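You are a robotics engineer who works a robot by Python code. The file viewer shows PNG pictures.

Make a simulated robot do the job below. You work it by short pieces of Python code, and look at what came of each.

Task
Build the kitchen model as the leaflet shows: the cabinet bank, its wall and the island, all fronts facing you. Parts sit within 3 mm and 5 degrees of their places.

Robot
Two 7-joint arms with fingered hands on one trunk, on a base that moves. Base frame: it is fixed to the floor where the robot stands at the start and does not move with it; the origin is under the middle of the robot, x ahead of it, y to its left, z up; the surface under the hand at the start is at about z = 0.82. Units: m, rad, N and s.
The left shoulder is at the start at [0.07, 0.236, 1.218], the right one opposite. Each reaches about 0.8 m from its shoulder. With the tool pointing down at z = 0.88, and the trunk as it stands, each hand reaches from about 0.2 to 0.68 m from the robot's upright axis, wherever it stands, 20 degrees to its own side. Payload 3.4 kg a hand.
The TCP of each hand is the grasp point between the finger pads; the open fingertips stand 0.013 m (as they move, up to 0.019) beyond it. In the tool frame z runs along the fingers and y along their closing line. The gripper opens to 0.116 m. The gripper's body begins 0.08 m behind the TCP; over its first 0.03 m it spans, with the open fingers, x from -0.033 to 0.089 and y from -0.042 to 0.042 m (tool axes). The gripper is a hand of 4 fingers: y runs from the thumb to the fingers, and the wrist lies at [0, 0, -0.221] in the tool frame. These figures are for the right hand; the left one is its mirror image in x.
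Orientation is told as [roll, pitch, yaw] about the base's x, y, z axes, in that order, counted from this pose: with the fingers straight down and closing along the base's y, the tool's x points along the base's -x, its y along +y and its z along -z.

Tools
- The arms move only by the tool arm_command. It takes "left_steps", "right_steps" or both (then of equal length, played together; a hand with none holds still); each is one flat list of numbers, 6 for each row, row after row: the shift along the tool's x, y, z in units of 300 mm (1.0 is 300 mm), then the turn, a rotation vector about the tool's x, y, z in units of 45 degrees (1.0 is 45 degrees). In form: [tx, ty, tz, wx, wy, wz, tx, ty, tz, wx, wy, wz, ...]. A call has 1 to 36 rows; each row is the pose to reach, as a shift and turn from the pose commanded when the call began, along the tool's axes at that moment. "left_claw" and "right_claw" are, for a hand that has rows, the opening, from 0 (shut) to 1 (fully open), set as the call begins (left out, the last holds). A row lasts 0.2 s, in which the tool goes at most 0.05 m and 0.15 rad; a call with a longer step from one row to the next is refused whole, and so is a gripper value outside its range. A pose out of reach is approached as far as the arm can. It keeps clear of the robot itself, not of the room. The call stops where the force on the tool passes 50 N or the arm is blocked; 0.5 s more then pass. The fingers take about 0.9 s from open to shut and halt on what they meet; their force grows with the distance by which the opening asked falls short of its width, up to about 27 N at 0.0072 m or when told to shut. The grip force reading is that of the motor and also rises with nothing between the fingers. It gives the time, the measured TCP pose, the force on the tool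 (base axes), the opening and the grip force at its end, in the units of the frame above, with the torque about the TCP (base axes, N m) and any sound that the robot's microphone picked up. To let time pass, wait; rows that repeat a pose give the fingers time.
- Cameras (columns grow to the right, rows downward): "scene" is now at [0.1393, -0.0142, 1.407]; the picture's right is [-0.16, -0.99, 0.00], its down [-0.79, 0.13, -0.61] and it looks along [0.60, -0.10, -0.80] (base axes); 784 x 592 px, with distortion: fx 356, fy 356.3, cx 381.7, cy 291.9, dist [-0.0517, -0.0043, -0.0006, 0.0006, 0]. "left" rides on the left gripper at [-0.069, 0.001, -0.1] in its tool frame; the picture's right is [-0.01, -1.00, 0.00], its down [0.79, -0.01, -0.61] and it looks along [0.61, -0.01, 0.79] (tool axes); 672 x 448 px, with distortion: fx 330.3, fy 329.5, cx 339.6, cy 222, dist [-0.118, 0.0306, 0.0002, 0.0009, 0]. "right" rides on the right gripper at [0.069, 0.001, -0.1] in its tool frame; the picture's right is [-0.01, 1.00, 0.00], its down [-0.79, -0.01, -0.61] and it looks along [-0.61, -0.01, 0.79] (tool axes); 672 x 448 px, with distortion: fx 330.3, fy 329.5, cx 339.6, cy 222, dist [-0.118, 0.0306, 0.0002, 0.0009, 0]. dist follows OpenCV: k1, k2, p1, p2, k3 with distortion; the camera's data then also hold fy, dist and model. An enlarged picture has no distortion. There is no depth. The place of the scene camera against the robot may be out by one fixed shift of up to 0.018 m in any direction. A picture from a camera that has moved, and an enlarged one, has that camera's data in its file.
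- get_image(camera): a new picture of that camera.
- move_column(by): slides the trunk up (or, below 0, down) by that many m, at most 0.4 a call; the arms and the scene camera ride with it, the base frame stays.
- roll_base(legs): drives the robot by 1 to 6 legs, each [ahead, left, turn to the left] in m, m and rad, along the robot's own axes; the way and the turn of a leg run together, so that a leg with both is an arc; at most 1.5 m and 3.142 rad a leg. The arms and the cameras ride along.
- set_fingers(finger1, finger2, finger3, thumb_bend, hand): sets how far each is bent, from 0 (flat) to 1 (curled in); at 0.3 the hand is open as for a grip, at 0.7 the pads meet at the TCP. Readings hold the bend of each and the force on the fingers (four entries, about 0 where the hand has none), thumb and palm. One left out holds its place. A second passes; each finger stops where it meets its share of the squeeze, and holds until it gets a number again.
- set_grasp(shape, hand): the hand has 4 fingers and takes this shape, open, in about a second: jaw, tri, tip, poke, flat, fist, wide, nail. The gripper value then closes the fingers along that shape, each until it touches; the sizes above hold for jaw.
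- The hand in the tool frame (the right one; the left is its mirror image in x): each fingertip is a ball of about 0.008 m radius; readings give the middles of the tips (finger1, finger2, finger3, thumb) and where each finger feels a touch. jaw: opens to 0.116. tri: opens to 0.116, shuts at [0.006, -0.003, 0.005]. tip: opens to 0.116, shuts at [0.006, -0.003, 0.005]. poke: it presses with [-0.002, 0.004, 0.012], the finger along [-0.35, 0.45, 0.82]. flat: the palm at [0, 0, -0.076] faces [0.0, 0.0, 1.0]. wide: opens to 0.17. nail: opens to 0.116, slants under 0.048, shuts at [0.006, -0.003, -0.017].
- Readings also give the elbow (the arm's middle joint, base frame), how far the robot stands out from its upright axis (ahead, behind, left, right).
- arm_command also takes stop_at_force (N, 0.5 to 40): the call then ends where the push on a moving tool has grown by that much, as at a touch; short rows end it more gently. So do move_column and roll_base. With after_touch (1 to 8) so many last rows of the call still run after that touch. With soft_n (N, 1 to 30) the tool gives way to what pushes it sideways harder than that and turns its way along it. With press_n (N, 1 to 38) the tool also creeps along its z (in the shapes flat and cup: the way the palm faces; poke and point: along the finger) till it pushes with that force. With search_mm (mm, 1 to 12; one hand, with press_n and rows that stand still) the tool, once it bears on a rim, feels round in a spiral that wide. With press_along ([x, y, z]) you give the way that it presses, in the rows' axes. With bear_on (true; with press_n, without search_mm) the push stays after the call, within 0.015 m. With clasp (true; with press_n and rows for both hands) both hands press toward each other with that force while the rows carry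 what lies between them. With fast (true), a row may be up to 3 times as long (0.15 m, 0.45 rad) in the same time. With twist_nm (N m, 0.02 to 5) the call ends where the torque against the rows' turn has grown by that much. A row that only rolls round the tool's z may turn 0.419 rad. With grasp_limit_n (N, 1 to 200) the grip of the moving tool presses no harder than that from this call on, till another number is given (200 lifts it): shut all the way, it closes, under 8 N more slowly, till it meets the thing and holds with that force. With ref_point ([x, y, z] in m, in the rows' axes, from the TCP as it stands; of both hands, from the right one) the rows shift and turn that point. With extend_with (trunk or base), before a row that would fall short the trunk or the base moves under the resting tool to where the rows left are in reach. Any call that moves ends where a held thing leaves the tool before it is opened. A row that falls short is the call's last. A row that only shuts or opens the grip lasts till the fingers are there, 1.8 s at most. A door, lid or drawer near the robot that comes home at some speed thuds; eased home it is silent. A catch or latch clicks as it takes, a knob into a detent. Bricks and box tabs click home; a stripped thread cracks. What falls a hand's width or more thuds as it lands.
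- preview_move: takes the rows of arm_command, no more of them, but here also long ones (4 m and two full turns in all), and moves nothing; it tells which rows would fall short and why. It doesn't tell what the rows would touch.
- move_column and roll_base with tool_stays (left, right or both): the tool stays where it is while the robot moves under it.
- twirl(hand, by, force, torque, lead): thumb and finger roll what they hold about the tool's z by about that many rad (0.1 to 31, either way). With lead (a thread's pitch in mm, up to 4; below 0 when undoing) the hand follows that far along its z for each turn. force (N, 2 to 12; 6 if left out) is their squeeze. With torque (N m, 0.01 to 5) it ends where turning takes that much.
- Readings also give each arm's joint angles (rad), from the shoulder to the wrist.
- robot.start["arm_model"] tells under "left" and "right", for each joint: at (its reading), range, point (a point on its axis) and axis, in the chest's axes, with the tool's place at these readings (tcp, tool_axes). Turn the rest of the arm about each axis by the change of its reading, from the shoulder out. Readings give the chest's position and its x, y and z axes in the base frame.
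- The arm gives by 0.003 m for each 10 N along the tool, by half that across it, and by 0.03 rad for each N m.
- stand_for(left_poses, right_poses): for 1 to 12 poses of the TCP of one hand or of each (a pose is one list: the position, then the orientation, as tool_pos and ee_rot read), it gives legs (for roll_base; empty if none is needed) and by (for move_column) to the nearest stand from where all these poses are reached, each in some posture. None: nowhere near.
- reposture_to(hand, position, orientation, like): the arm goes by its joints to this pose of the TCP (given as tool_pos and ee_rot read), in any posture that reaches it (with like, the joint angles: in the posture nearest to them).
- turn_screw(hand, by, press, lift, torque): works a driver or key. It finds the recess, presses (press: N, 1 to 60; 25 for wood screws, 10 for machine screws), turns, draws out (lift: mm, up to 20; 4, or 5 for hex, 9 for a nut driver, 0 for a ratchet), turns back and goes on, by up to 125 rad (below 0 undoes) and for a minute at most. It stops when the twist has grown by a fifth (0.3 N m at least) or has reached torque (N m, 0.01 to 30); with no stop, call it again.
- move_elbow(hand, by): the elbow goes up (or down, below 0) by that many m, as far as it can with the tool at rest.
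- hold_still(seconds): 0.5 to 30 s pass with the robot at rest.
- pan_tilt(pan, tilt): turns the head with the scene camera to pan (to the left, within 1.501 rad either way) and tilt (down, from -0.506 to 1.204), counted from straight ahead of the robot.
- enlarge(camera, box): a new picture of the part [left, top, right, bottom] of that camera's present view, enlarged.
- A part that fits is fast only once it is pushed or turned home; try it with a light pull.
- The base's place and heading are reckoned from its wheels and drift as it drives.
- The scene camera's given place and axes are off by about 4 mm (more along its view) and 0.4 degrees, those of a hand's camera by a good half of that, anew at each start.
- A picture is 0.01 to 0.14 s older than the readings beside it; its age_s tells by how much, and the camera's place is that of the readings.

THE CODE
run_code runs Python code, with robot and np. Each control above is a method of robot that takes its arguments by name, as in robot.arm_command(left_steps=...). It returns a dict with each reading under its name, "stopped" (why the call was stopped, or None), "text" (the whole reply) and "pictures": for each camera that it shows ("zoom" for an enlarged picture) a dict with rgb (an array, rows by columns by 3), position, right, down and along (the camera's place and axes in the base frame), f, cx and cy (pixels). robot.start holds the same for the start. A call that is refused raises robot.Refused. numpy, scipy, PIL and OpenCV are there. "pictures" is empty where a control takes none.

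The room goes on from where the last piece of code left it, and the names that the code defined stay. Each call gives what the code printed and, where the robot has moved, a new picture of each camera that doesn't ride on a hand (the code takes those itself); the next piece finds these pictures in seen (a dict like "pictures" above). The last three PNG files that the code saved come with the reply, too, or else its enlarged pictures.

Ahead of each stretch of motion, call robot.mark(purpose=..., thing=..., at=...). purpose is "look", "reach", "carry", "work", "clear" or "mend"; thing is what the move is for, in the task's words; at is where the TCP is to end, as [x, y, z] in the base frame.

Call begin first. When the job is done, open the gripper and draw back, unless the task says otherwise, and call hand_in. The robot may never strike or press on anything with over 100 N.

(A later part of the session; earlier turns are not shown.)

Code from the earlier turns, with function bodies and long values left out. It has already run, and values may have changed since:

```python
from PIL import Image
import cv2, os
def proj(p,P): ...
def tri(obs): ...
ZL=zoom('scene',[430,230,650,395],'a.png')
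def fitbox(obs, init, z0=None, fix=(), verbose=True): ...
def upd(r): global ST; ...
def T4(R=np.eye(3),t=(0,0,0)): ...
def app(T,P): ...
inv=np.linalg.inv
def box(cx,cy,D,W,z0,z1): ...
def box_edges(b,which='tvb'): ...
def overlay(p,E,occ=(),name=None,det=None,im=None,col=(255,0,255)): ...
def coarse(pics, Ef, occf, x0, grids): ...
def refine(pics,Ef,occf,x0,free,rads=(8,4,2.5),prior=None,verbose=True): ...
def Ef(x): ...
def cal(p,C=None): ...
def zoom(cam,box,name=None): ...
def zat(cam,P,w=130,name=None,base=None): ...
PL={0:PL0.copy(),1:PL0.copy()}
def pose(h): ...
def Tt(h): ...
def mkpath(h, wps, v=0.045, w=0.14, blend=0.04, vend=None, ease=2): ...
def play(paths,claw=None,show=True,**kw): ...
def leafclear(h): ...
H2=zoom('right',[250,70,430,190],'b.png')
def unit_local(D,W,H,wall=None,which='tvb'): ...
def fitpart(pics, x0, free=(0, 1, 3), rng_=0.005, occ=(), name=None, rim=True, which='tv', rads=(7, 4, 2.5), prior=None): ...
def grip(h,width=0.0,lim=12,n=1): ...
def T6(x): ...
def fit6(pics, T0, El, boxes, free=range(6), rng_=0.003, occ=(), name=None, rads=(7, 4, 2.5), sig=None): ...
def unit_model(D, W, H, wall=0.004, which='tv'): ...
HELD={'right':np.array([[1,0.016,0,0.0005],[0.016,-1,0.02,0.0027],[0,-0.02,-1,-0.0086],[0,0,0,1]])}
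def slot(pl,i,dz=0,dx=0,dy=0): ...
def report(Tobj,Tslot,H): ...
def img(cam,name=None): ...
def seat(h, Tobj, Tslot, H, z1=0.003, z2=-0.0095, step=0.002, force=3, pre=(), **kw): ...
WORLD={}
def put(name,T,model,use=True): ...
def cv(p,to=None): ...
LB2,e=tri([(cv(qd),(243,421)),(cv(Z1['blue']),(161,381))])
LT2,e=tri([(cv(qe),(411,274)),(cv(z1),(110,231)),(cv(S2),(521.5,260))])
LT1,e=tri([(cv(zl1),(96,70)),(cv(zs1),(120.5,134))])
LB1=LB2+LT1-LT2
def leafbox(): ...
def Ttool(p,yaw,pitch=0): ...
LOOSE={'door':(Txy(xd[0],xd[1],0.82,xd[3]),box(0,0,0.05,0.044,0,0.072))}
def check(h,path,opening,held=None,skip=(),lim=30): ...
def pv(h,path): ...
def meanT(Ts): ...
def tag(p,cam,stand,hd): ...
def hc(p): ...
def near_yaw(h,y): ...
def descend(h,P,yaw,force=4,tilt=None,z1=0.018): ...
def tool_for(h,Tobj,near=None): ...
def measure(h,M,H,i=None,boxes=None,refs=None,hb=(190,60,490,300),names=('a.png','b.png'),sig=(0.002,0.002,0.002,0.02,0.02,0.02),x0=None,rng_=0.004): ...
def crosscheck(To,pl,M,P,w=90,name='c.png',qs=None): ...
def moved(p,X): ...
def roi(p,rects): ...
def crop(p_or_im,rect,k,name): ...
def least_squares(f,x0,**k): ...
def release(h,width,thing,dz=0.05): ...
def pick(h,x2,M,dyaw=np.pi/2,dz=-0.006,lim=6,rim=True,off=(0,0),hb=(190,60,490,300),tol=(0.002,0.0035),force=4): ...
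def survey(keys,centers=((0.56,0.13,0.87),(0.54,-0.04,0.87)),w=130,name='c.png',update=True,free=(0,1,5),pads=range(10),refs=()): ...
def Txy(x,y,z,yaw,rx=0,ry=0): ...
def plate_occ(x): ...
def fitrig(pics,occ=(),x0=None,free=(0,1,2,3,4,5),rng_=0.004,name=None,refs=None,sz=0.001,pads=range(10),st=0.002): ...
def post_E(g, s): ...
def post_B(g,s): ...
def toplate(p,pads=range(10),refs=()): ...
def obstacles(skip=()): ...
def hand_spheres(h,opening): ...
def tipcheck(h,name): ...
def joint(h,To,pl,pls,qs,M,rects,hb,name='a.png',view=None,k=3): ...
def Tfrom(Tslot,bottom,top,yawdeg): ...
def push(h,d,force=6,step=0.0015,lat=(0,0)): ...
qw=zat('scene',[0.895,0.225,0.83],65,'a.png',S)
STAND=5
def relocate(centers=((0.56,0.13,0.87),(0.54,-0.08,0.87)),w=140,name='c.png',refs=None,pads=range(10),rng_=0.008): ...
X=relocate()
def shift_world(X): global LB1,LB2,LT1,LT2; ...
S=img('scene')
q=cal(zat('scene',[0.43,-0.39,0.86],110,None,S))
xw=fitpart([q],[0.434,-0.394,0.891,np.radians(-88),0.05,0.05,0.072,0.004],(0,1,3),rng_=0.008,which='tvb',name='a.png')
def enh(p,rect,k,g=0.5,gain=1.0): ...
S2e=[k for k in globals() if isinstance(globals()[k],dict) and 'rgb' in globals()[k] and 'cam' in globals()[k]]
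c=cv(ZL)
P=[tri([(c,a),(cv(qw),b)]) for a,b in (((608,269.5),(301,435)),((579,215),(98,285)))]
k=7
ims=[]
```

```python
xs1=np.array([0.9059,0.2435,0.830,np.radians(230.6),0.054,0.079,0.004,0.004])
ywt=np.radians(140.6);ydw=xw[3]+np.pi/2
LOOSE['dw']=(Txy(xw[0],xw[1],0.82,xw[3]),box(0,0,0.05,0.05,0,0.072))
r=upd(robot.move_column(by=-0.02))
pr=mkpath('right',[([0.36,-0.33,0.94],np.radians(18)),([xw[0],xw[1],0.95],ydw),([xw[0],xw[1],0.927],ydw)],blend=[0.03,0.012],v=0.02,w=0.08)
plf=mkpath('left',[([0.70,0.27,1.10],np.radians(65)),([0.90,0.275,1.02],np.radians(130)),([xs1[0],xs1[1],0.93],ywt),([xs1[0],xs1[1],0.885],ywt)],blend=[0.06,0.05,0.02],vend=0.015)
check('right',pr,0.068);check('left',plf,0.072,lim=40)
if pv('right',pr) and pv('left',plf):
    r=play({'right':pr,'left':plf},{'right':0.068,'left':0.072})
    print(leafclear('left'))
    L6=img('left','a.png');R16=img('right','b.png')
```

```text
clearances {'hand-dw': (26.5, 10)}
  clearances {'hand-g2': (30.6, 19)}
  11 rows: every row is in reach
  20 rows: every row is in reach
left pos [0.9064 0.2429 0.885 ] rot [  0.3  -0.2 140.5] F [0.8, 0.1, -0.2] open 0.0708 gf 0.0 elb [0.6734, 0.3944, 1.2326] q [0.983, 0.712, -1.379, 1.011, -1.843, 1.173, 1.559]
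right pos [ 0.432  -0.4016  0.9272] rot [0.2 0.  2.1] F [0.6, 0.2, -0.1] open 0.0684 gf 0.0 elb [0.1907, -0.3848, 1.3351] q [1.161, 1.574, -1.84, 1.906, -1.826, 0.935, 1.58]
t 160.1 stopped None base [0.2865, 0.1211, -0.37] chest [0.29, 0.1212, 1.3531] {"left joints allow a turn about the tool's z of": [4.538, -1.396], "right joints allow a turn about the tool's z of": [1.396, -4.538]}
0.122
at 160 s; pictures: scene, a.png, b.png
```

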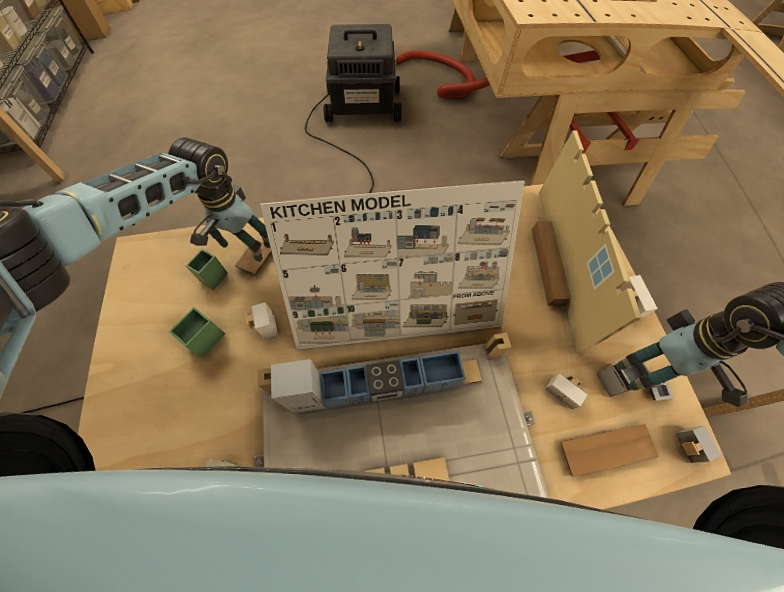

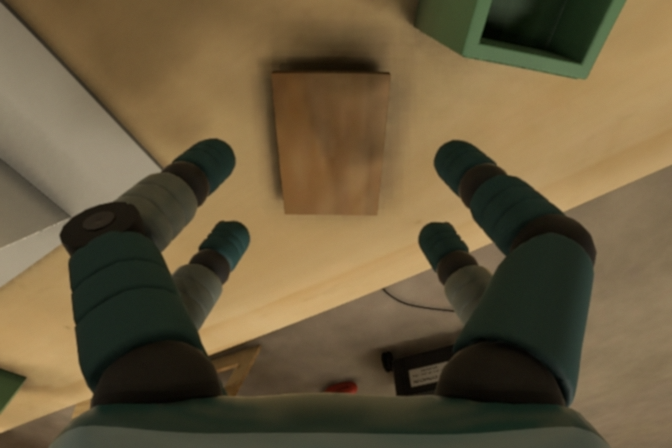

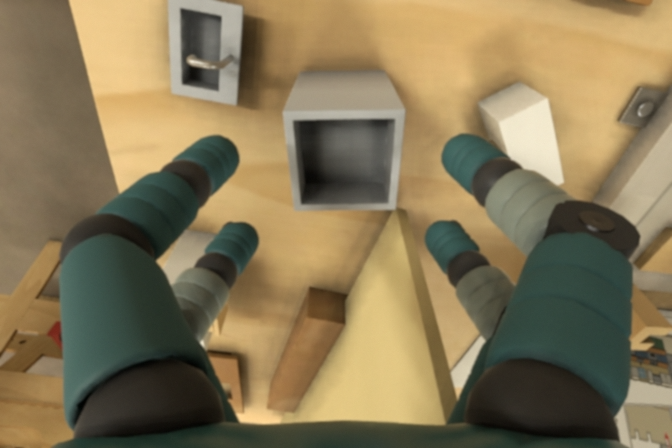

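```python
Zsink1=zoom('right',[130,0,290,107],'c.png');Zlw1=zoom('right',[180,330,320,423]);Zws=zoom('right',[440,65,620,185])
G=zoom('right',[200,50,490,243]);x2=fitpart([hc(G)],xw,(0,1,2,3,5),which='tvb')
M=unit_model(0.05,0.05,0.072,0.004,'tvb');H=0.072;HB=(190,60,490,300)
robot.mark(purpose="reach",thing="dishwasher",at=[x2[0],x2[1],0.886])
ok=pick('right',x2,M,lim=6,hb=HB)
```

```text
n [330] med|r| 0.37 px
xy 0.4327 -0.4001 top 0.8924 yaw -87.43 D 0.0500 W 0.0500 H 0.0720 wall 0.0040
right pos [ 0.4317 -0.4012  0.887 ] rot [-0.1  0.1  2.5] F [-0.4, 0.1, 0.2] open 0.0684 gf 0.1 elb [0.21, -0.3889, 1.3211] q [1.089, 1.477, -1.878, 1.806, -1.862, 0.826, 1.613]
t 162.2 stopped None base [0.2865, 0.1211, -0.37] chest [0.2902, 0.1211, 1.3531] {"right joints allow a turn about the tool's z of": [1.396, -4.538]}
  n [354] med|r| 0.43 px
  fit6 d(mm) [ 1.11 -0.34 -0.38] rot(deg) [0.   0.   0.05]
  in tool [-0.0007 -0.0001 -0.005 ] leaflet 0.351
right pos [ 0.432  -0.4012  0.887 ] rot [-0.2  0.   2.5] F [0.1, 0.5, 0.6] open 0.0457 gf 6.2 elb [0.21, -0.3889, 1.3211] q [1.089, 1.477, -1.878, 1.806, -1.862, 0.826, 1.613]
t 163.5 stopped None base [0.2865, 0.1211, -0.37] chest [0.2901, 0.1211, 1.3531] {'left_mean force': [0.01, -0.07, -0.18], 'right_mean force': [0.03, -0.13, 0.38], 'right_touch': [[0.0189, 0.0251, 0.0037], [-0.0193, 0.0243, 0.0052], [-0.0193, -0.0248, 0.0052], [0.0192, -0.0245, 0.004]], "right joints allow a turn about the tool's z of": [1.396, -4.538]}
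[4.8, 4.7, 4.4, 0.0, 5.0, 0.1] [[0.0188, 0.0306, 0.0034], [-0.0188, 0.0305, 0.0049], [-0.0194, -0.031, 0.0054], [0.0194, -0.0312, 0.0035]]
  n [327] med|r| 0.32 px
  fit6 d(mm) [-0.08 -0.17  0.66] rot(deg) [-0.1  -0.33 -0.06]
[[-0.0017 -1.     -0.0018 -0.0002]
 [-1.      0.0017  0.0017 -0.    ]
 [-0.0017  0.0018 -1.     -0.0057]
 [ 0.      0.      0.      1.    ]]
at 164 s; pictures: scene, c.png, a.png, b.png
```

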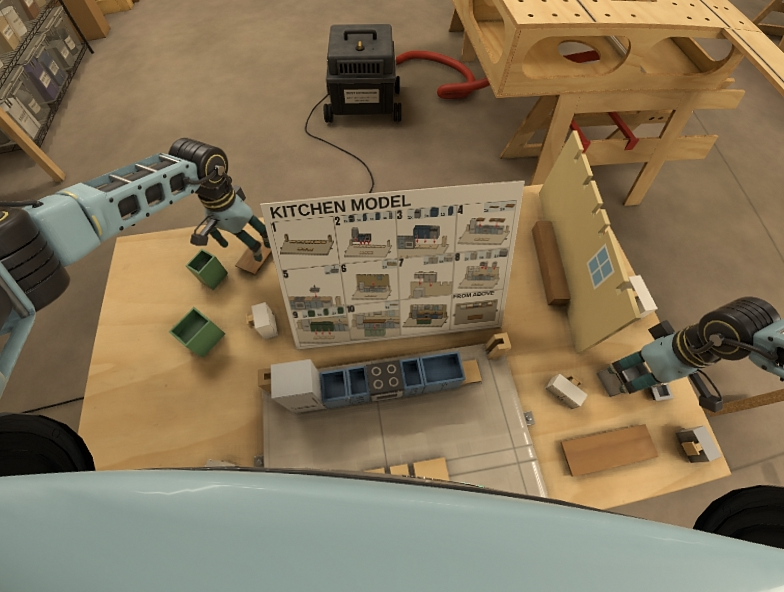

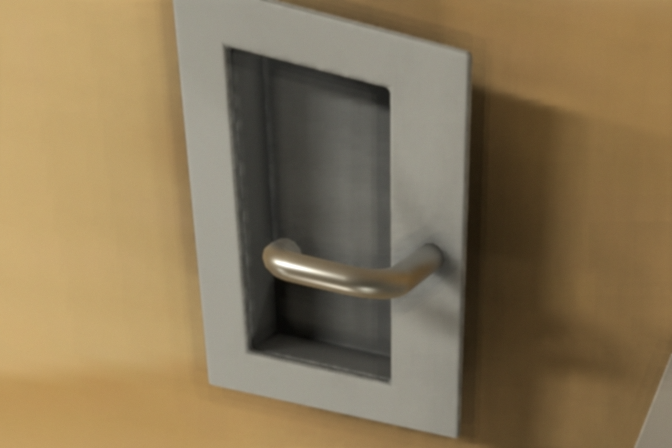

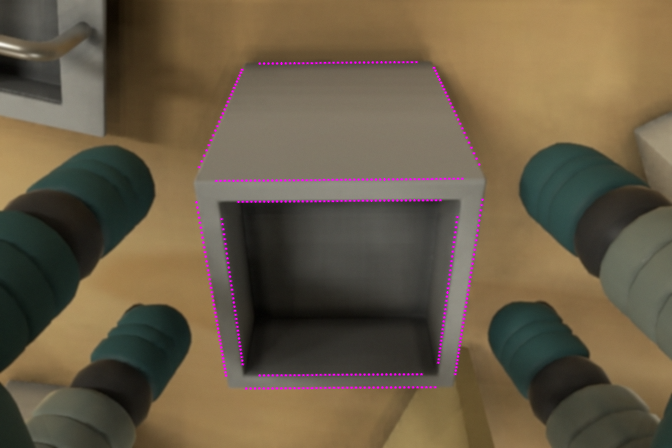

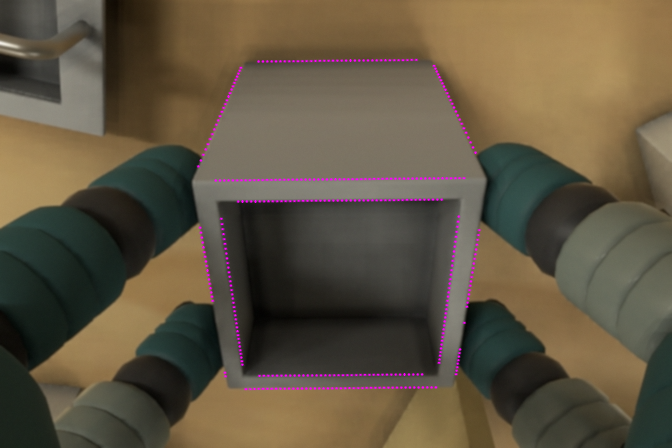

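```python
del LOOSE['dw']
w=tool_for('right',slot(PL[STAND],6,H+0.008,dy=-0.007),np.radians(83));p,_=pose('right')
wps=[([p[0]-0.003,p[1],0.95],None),([0.44,-0.27,0.975],np.radians(45)),(w[0]+[-0.012,0,0.055],w[1],w[2]),w]
path=mkpath('right',wps,blend=[0.02,0.04,0.02],vend=0.012)
check('right',path,0.046,(HELD['right'],M[1]))
if pv('right',path):
    robot.mark(purpose="carry",thing="dishwasher",at=[float(v) for v in w[0]])
    r=play({'right':path})
    R13=img('right','a.png')
    BX=[(190,0,340,100),(530,170,650,250),(265,270,425,377)]
    To,pl=measure('right',M,H,6,BX,hb=HB,names=(None,None,None,'b.png'),refs=['dbl','drA','postR'])
    qs,pls,Ts=crosscheck(To,pl,M,slot(pl,6)[:3,3]+[0,0.03,0.02],90)
```

```text
clearances {'held-table': (8.9, 0), 'hand-wall': (19.3, 4), 'held-postR': (7.8, 12), 'held-postR2': (14.0, 11), 'held-dbl': (8.3, 15), 'held-postR1': (17.8, 15), 'hand-dbl': (8.6, 15), 'hand-postR': (13.5, 15), 'hand-postR1': (13.5, 15), 'hand-postR2': (25.5, 15), 'held-plate': (16.0, 15)}
  16 rows: every row is in reach
right pos [ 0.526  -0.1292  0.9213] rot [ 0.1  0.1 83.4] F [-1.0, 0.5, -0.8] open 0.0458 gf 6.3 elb [0.3669, -0.3621, 1.2605] q [1.129, 0.855, -1.868, 2.128, -2.183, 1.225, 1.176]
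t 167.9 stopped None base [0.2865, 0.1211, -0.37] chest [0.2907, 0.1234, 1.3548] {'right_touch': [[0.0194, 0.0251, 0.0039], [-0.0193, 0.0257, 0.0043], [-0.0192, -0.0243, 0.0045], [0.0188, -0.0243, 0.0035]], "right joints allow a turn about the tool's z of": [1.92, -4.363]}
  n [314] med|r| 0.24 px
  fit6 d(mm) [-0.21  0.02  0.32] rot(deg) [-0.24 -0.21  0.02]
  n [0, 0, 0, 184, 0, 529] med [None, None, None, 0.36, None, 0.32]
  rig d(mm,mrad) [ 0.79 -1.89  0.18  0.31 -5.02  0.65]
  bottom vs slot (mm) [-0.47 -5.28  8.08] top [-0.77 -5.06 80.08] rot [-0.17 -0.24  0.24]
  n [0, 486] med [None, 0.78]
  rig d(mm,mrad) [-0.23 -0.03  0.   -0.71  0.    0.  ]
at 168 s; pictures: scene, a.png, b.png, c.png
```

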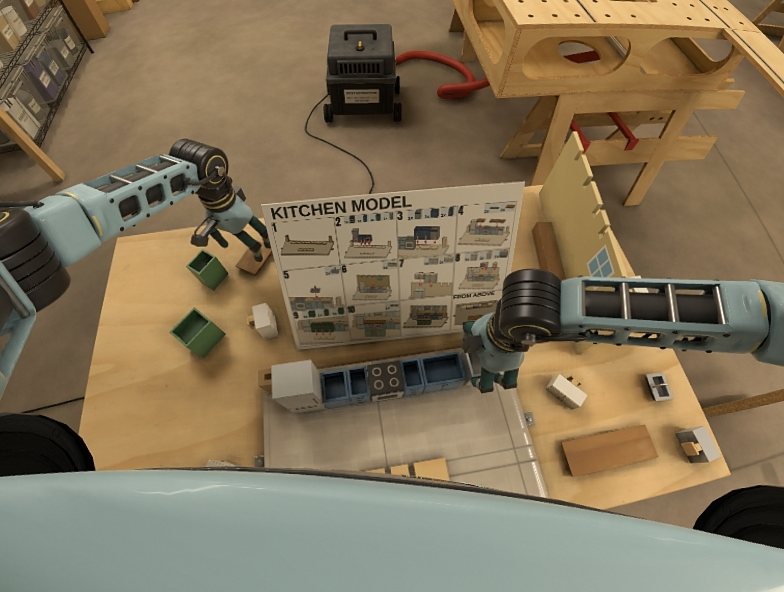

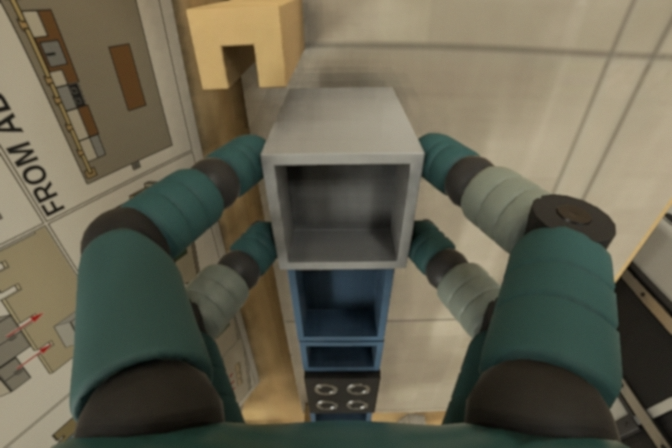

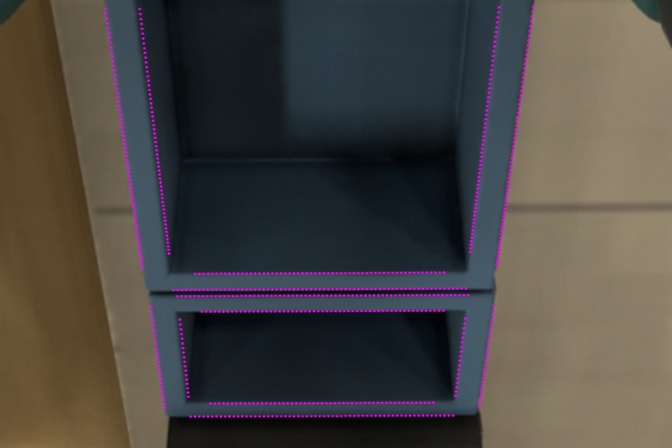

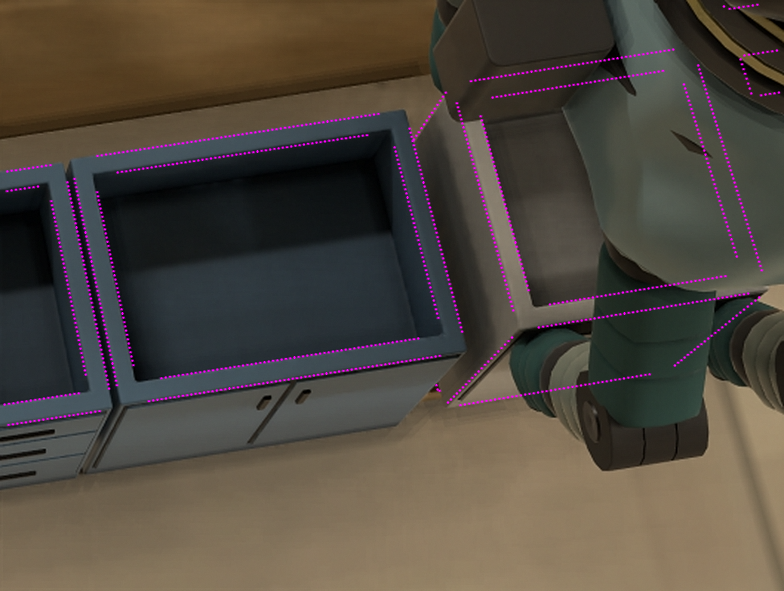

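```python
r=seat('right',To,slot(pl,6),H,pre=[(0,-0.002,0.005)],z2=-0.010)
To,pl=measure('right',M,H,6,BX,hb=HB,names=('a.png',),refs=['dbl','drA','postR'])
zat('scene',slot(pl,6)[:3,3]+[0,0.03,0.02],90,'b.png');
G=zoom('left',[200,50,470,230]);xs2=fitpart([hc(G)],xs1,(0,1,2,3,4),rim=False,which='t',name='c.png',rng_=0.006)
```

```text
right pos [ 0.5276 -0.1244  0.9044] rot [ 0.3 -0.2 82.8] F [0.7, 1.9, -0.7] open 0.0458 gf 5.9 elb [0.3709, -0.3562, 1.253] q [1.094, 0.819, -1.873, 2.075, -2.206, 1.201, 1.187]
t 170.7 stopped stopped in row 10 (right hand): the force on the tool changed by as much as was asked; the commanded pose now lies on the row's line, as far along as the tool got base [0.2865, 0.1211, -0.37] chest [0.2908, 0.1237, 1.3547] {'right_touch': [[0.0184, 0.0254, 0.0042], [-0.0193, 0.0252, 0.0047], [-0.0191, -0.0249, 0.0054], [0.0192, -0.0238, 0.0041]], "right joints allow a turn about the tool's z of": [2.618, -4.538], 'stopped in row 10 (right hand)': "the force on the tool changed by as much as was asked; the commanded pose now lies on the row's line, as far along as the tool got"}
sank 16.9 of 18.1 mm
  n [309] med|r| 0.27 px
  fit6 d(mm) [-0.03  0.12  0.02] rot(deg) [ 0.59 -0.01  0.11]
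  n [0, 0, 0, 163, 0, 609] med [None, None, None, 0.51, None, 0.57]
  rig d(mm,mrad) [ 1.31 -0.79 -0.01 -1.08  1.2  -1.13]
  bottom vs slot (mm) [ 0.15 -0.19 -7.63] top [ 0.19 -0.69 64.37] rot [ 0.4   0.03 -0.15]
  n [198] med|r| 0.19 px
xy 0.9053 0.2397 top 0.8310 yaw 230.21 D 0.0543 W 0.0790 H 0.0040 wall 0.0040
at 171 s; pictures: scene, a.png, b.png, c.png
```

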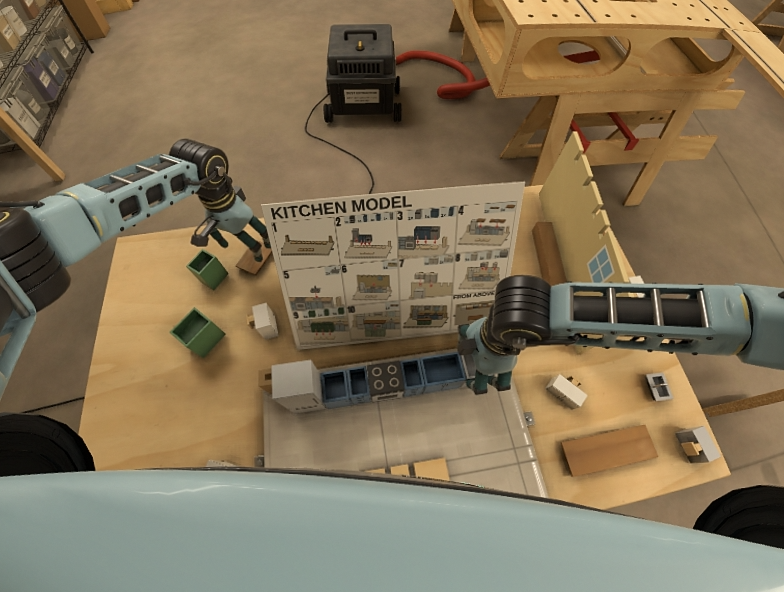

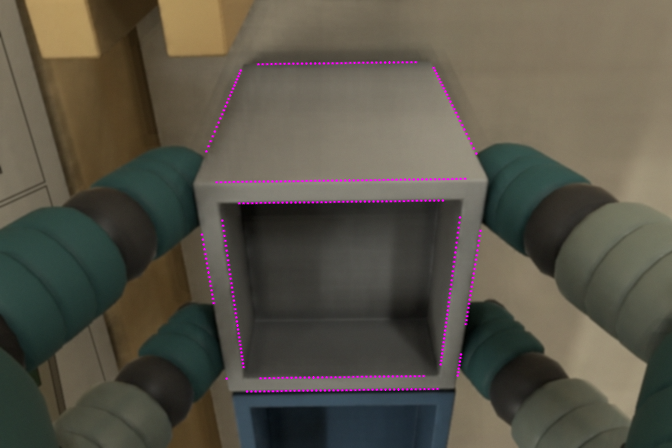

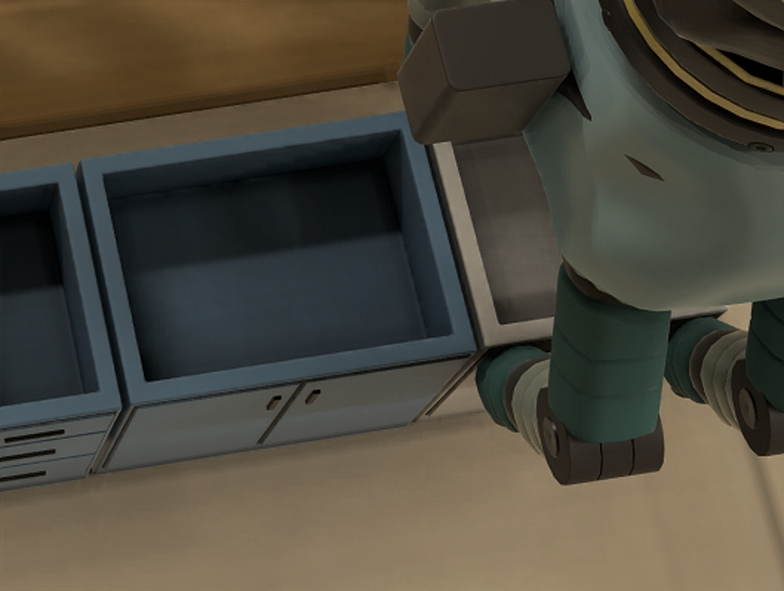

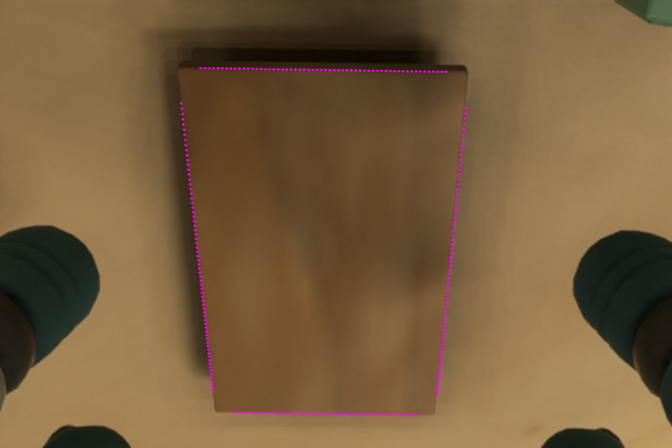

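```python
put('dw',slot([0,0,0,0],6,0.0637,0.0002,-0.0004),unit_model(0.05,0.05,0.072,which='t'))
release('right',0.07,'dishwasher')
p,_=pose('right')
pr=mkpath('right',[([p[0],p[1],0.96],None),([0.50,-0.22,1.08],np.radians(75))],blend=0.02,v=0.04)
yl=near_yaw('left',xs2[3]-np.pi/2)
plf=mkpath('left',[([xs2[0],xs2[1],0.862],yl),([xs2[0],xs2[1],0.846],yl)],blend=0.008,v=0.012)
robot.mark(purpose="reach",thing="short worktop",at=[xs2[0],xs2[1],0.834])
r=play({'right':pr,'left':plf})
HBW=(170,20,510,320)
MW=(unit_local(0.054,0.079,0.004,None,'t')-[0,0,0.004],[box(0,0,0.054,0.079,-0.004,0),box(0.002,0,0.04,0.069,-0.011,-0.004)])
img('left');G=zoom('left',HBW)
To=fit6([hc(G)],Txy(*xs2[:4]),*MW,free=(0,1,2,5),name='a.png');e=app(inv(Tt('left')),To[:3,3]);print(e,To[:3,3])
```

```text
left pos [0.9036 0.2385 0.8462] rot [ -0.2  -0.2 140.4] F [-0.1, 0.1, 0.1] open 0.0708 gf 0.1 elb [0.6683, 0.3701, 1.2192] q [0.937, 0.606, -1.388, 0.841, -1.848, 1.089, 1.504]
right pos [ 0.5002 -0.2203  1.0809] rot [-0.1 -0.3 75.1] F [0.4, -0.1, 0.1] open 0.0694 gf 0.0 elb [0.2486, -0.3962, 1.3408] q [1.386, 1.368, -1.597, 2.442, -1.754, 1.461, 0.972]
t 174.7 stopped None base [0.2865, 0.1211, -0.37] chest [0.2908, 0.1212, 1.3556] {"left joints allow a turn about the tool's z of": [4.363, -1.571], "right joints allow a turn about the tool's z of": [1.92, -3.84]}
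  n [138] med|r| 0.20 px
  fit6 d(mm) [ 0.95 -0.18 -0.23] rot(deg) [0.   0.   0.04]
[ 0.0004 -0.001   0.0154] [0.9045 0.2391 0.8308]
at 175 s; pictures: scene, a.png
```

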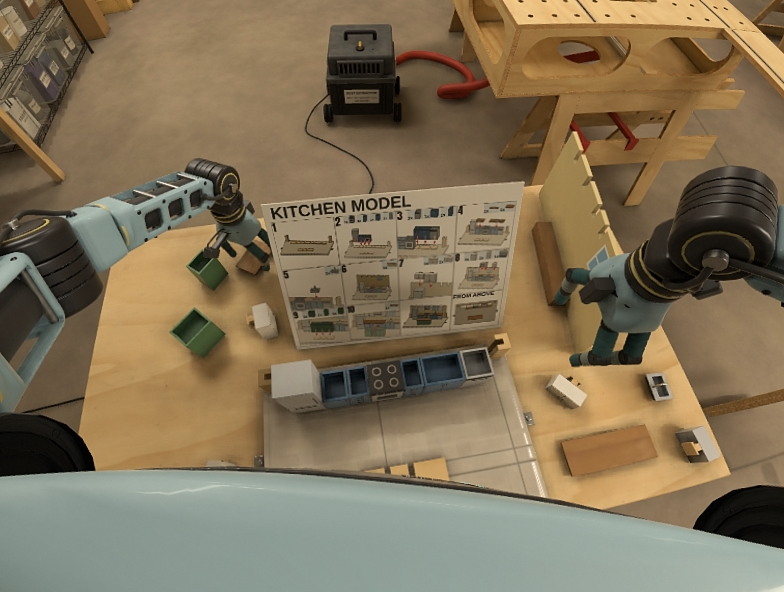

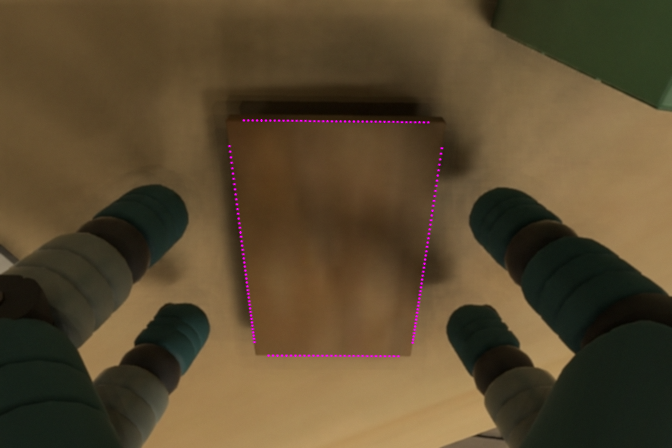

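```python
p,R=pose('left');lat=(To[:3,3]-p)[:2]
r=push('left',e[2]-0.0027,2.5,step=0.0026,lat=lat)
G=zoom('left',HBW);To=fit6([hc(G)],To,*MW,free=(0,1,2,5));e=app(inv(Tt('left')),To[:3,3]);print(e)
if abs(e[2]-0.003)<0.0015:
    r=grip('left',0.0,8)
    G=zoom('left',HBW);To=fit6([hc(G)],To,*MW,name='a.png',sig=(0.003,0.003,0.002,0.01,0.01,0.03));HELD['left']=inv(Tt('left'))@To;print(HELD['left'])
pls=survey(['dw','door','drB'],centers=((0.56,0.1,0.87),(0.54,-0.12,0.87)),name='c.png',refs=['postR','drA','stove','dbl','fridge'])
```

```text
left pos [0.9044 0.2388 0.8359] rot [ -0.2  -0.2 140.4] F [0.6, 0.3, -0.2] open 0.0708 gf 0.0 elb [0.6712, 0.3609, 1.2128] q [0.925, 0.562, -1.386, 0.761, -1.841, 1.063, 1.466]
t 176.1 stopped None base [0.2865, 0.1211, -0.37] chest [0.2909, 0.121, 1.3556] {"left joints allow a turn about the tool's z of": [4.363, -1.571]}
sank 10.3 mm
  n [149] med|r| 0.24 px
  fit6 d(mm) [-0.28 -0.32  1.71] rot(deg) [ 0.    0.   -0.05]
[-0.0004 -0.0006  0.0034]
left pos [0.9043 0.239  0.8357] rot [ -0.2  -0.2 140.4] F [0.0, 0.3, -0.3] open 0.0494 gf 7.5 elb [0.6712, 0.3609, 1.2128] q [0.925, 0.562, -1.386, 0.761, -1.841, 1.063, 1.466]
t 177.7 stopped None base [0.2865, 0.1211, -0.37] chest [0.2909, 0.1211, 1.3556] {'left_mean force': [0.12, -0.07, 0.01], 'left_touch': [[-0.0191, 0.0283, 0.005], [0.0178, 0.0268, 0.0032], [0.0184, -0.0275, 0.0042], [-0.0179, -0.0259, 0.0035]], 'right_mean force': [0.1, -0.03, -0.1], "left joints allow a turn about the tool's z of": [4.363, -1.571]}
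[6.9, 6.9, 6.7, 0.0, 7.1, 0.0] [[-0.0192, 0.0334, 0.0037], [0.0193, 0.0326, 0.0048], [0.0193, -0.0326, 0.0041], [-0.0193, -0.0326, 0.0039]]
  n [132] med|r| 0.24 px
  fit6 d(mm) [1.63 0.24 1.32] rot(deg) [-0.43 -0.04  1.07]
[[ 0.0157  0.9999  0.0045  0.0001]
 [ 0.9999 -0.0157 -0.0047  0.0012]
 [-0.0046  0.0046 -1.      0.0019]
 [ 0.      0.      0.      1.    ]]
  n [0, 0, 311, 478] med [None, None, 0.39, 0.61]
  rig d(mm,mrad) [-0.03  0.01  0.   -0.45  0.    0.  ]
  n [0, 85] med|r| 0.85 px
  fit6 d(mm) [-1.25 -0.85  0.  ] rot(deg) [ 0.    0.   -4.38]
dw [  -1.05 -154.28   63.7 ] [ 0.    0.   -4.38]
  n [173, 0] med|r| 0.33 px
  fit6 d(mm) [-0.19  0.24  0.  ] rot(deg) [0.   0.   0.02]
door [-0.63 95.64 63.7 ] [0.   0.   0.42]
  n [175, 0] med|r| 0.38 px
  fit6 d(mm) [-0.19 -0.01  0.  ] rot(deg) [0.   0.   0.11]
drB [ 0.07 54.91 63.7 ] [-0.05 -0.13 -0.1 ]
at 178 s; pictures: scene, a.png, c.png
```

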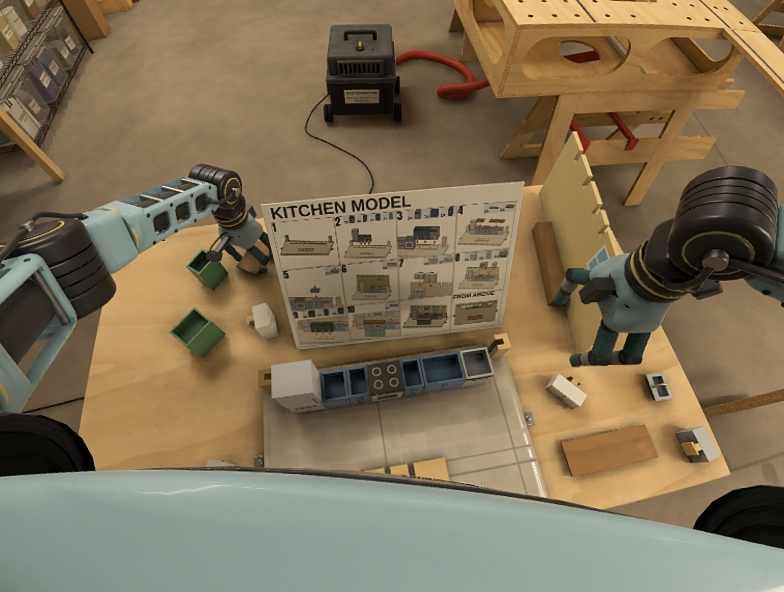

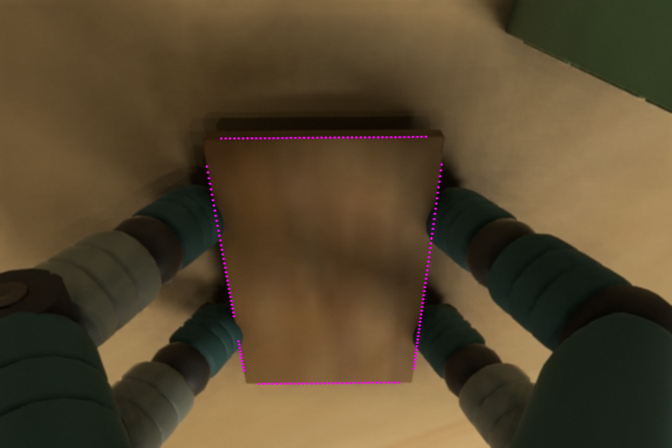

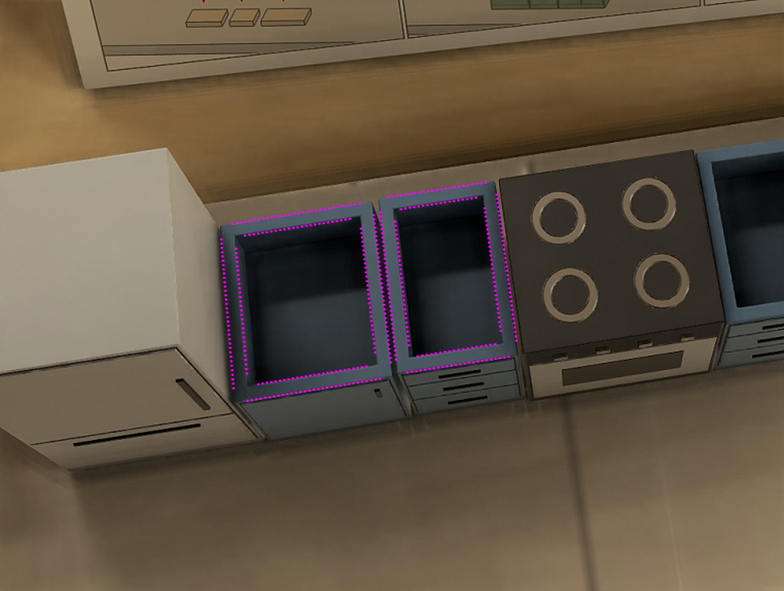

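```python
def fit6(pics,T0,El,boxes,free=range(6),rng_=0.003,occ=(),name=None,rads=(7,4,2.5),sig=None,cp=None):
    Tf=lambda x:T0@T6(x)
    Ef=lambda x:app(Tf(x),El)
    oc=lambda x:[(Tf(x),b) for b in boxes]+list(occ)
    x=np.zeros(6)
    if rng_:
        g=np.arange(-rng_,rng_+1e-6,0.0004);x=coarse(pics,Ef,oc,x,{0:g,1:g,5:np.radians(np.arange(-3,3.1,0.75))})
    x=refine(pics,Ef,oc,x,free,rads,(lambda xx:xx/np.array(sig)) if sig is not None else None)
    print('  fit6 d(mm)',(x[:3]*1000).round(2),'rot(deg)',np.degrees(x[3:]).round(2))
    if name: overlay(pics[0],Ef(x),oc(x),name)
    return Tf(x)
WORLD['dw']['T']=slot([0,0,0,0],6,0.0637,0,0)
pls=survey(['dw','dbl','drA','stove'],centers=((0.54,-0.1,0.87),(0.55,0.0,0.87)),name='c.png',refs=['postR','drB','door'])
def WT1(pl,dz=0,dx=0,dy=0): return Txy(*pl)@T4(t=(-0.0022+dx,0.0778+dy,0.0637+dz))
w=tool_for('left',WT1(PL[STAND],0.021,dy=-0.007),np.radians(-97));p,_=pose('left')
wps=[([p[0],p[1],0.93],None),([0.88,0.285,1.03],np.radians(105)),([0.70,0.27,1.06],np.radians(20)),([0.575,0.13,1.06],np.radians(-75)),(w[0]+[0,-0.003,0.085],w[1],w[2]),w]
path=mkpath('left',wps,blend=[0.02,0.05,0.06,0.03,0.02],vend=0.012,w=0.146,ease=1)
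check('left',path,0.05,(HELD['left'],MW[1]));print(len(path))
if len(path)<=36 and pv('left',path):
    robot.mark(purpose="carry",thing="short worktop",at=[float(v) for v in w[0]])
    r=play({'left':path})
    L7=img('left','a.png')
```

```text
n [0, 0, 66, 251] med [None, None, 0.22, 0.36]
  rig d(mm,mrad) [-0.02  0.06  0.   -0.09  0.    0.  ]
  n [205, 67] med|r| 0.50 px
  fit6 d(mm) [ 0.01 -0.25  0.  ] rot(deg) [ 0.    0.   -0.09]
dw [   0.01 -153.28   63.7 ] [ 0.    0.   -0.09]
  n [252, 253] med|r| 0.46 px
  fit6 d(mm) [-0.07 -0.15  0.  ] rot(deg) [ 0.    0.   -0.03]
dbl [ -0.21 -91.89  63.7 ] [ 0.    0.   -0.13]
  n [172, 174] med|r| 0.48 px
  fit6 d(mm) [-0.01 -0.25  0.  ] rot(deg) [0.   0.   0.03]
drA [ -0.46 -38.36  63.7 ] [ 0.    0.   -0.22]
  n [43, 122] med|r| 0.28 px
  fit6 d(mm) [0.09 0.06 0.  ] rot(deg) [ 0.   0.  -0.2]
stove [-0.57  8.3  69.7 ] [0.   0.   0.15]
  clearances {'hand-g2': (29.3, 0), 'hand-table': (13.2, 0), 'held-g2': (25.3, 0), 'held-table': (13.2, 0), 'held-fridge': (8.7, 35), 'hand-fridge': (20.7, 35), 'held-stove': (4.0, 35), 'hand-drB': (10.1, 35), 'hand-door': (10.7, 35), 'hand-stove': (11.2, 35), 'held-drB': (10.0, 35), 'held-door': (10.0, 35)}
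36
  36 rows: every row is in reach
left pos [0.5499 0.1017 0.9321] rot [ -0.2  -0.2 -97.6] F [0.0, -0.2, 0.0] open 0.0489 gf 8.0 elb [0.6695, 0.3779, 1.2215] q [1.012, 0.62, -1.829, 2.199, -2.292, 1.403, -1.204]
t 185.9 stopped None base [0.2865, 0.1211, -0.37] chest [0.2902, 0.1219, 1.3543] {'left_touch': [[-0.0191, 0.0283, 0.0034], [0.0184, 0.0263, 0.0049], [0.0183, -0.0272, 0.0042], [-0.0182, -0.0269, 0.0039]], "left joints allow a turn about the tool's z of": [2.269, -4.887]}
at 186 s; pictures: scene, c.png, a.png
```

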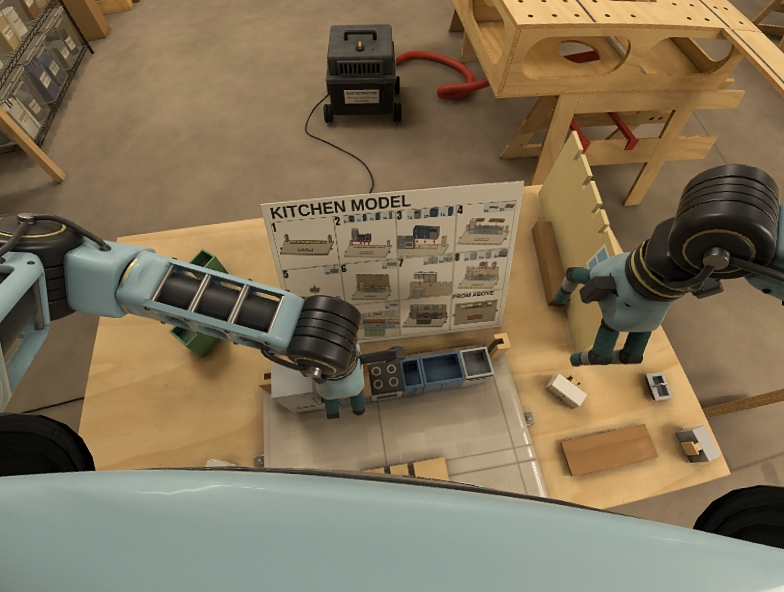

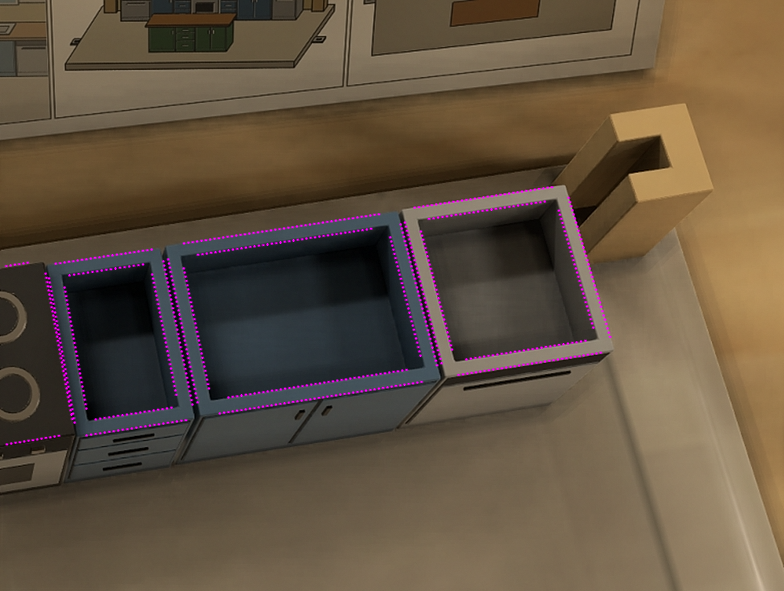

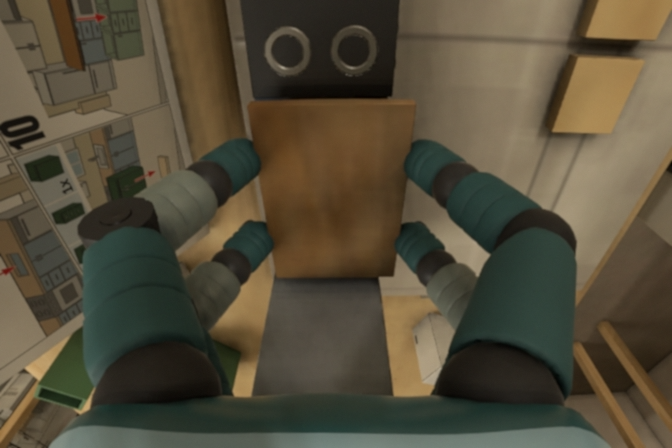

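```python
BX=[(220,0,420,133),(520,0,672,145)]
To,pl=measure('left',MW,0.004,None,BX,hb=HBW,names=('a.png','b.png'),refs=['stove'],sig=(0.002,0.002,0.002,0.01,0.01,0.02))
report(To,WT1(pl),0.004)
Rr=img('right');qr=zat('right',To[:3,3],112,None,Rr)
overlay(hc(qr),app(To,MW[0]),(),'c.png');print(proj(hc(Rr),To[:3,3]))
```

```text
n [122] med|r| 0.21 px
  fit6 d(mm) [-0.1  -1.24 -0.38] rot(deg) [2.1  0.32 0.11]
  n [0, 229, 122, 0] med [None, 0.3, 0.05, None]
  rig d(mm,mrad) [ 1.5  -1.72 -0.92 -1.86  0.12  6.12]
  bottom vs slot (mm) [-2.02 -5.01 16.76] top [-2.03 -5.12 20.76] rot [ 1.6  -0.12  0.26]
[[366.3386 340.8557]]
at 186 s; pictures: a.png, b.png, c.png
```

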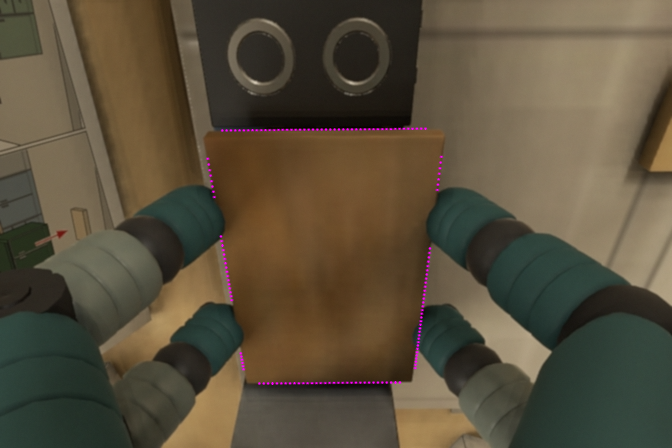

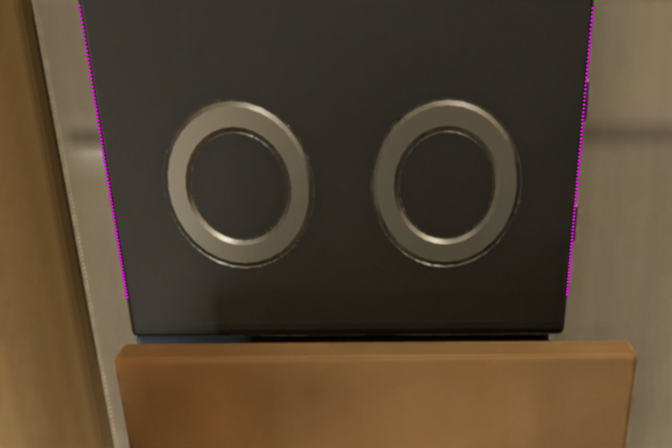

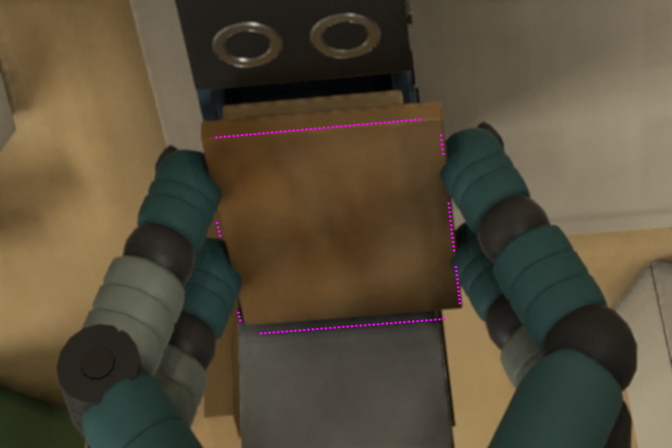

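```python
MW=(unit_local(0.054,0.079,0.004,None,'tb')-[0,0,0.004],[box(0,0,0.054,0.079,-0.004,0),box(0.002,0,0.041,0.070,-0.011,-0.004)])
H0=np.array([[0.0157,0.9999,0.0045,0.0001],[0.9999,-0.0157,-0.0047,0.0012],[-0.0046,0.0046,-1,0.0019],[0,0,0,1]]);u_,s_,vt_=np.linalg.svd(H0[:3,:3]);H0[:3,:3]=u_@vt_
g=hc(zoom('left',HBW))
To=fit6([g],Tt('left')@H0,*MW,rng_=0,rads=(3,2.5,2),name='a.png',sig=(0.002,0.002,0.002,0.01,0.01,0.02));HELD['left']=inv(Tt('left'))@To
P_=[hc(zoom('left',b)) for b in BX]
pl=fitrig(P_,[(To,MW[1][0])],refs=['stove'],name='b.png',st=0.001)
report(To,WT1(pl),0.004)
qs,pls,Ts=crosscheck(To,pl,MW,WT1(pl)[:3,3]+[0,-0.02,0],90)
```

```text
n [125] med|r| 0.13 px
  fit6 d(mm) [-0.2   0.51 -0.63] rot(deg) [ 0.06  0.01 -0.1 ]
  n [0, 229, 199, 0] med [None, 0.3, 0.18, None]
  rig d(mm,mrad) [ 1.58 -1.37 -0.86  0.28 -2.51  6.05]
  bottom vs slot (mm) [-1.94 -3.92 16.64] top [-1.96 -3.9  20.64] rot [-0.29 -0.42 -0.08]
  n [0, 156] med [None, 0.17]
  rig d(mm,mrad) [-0.59  0.18  0.   -1.51  0.    0.  ]
at 186 s; pictures: a.png, b.png, c.png
```

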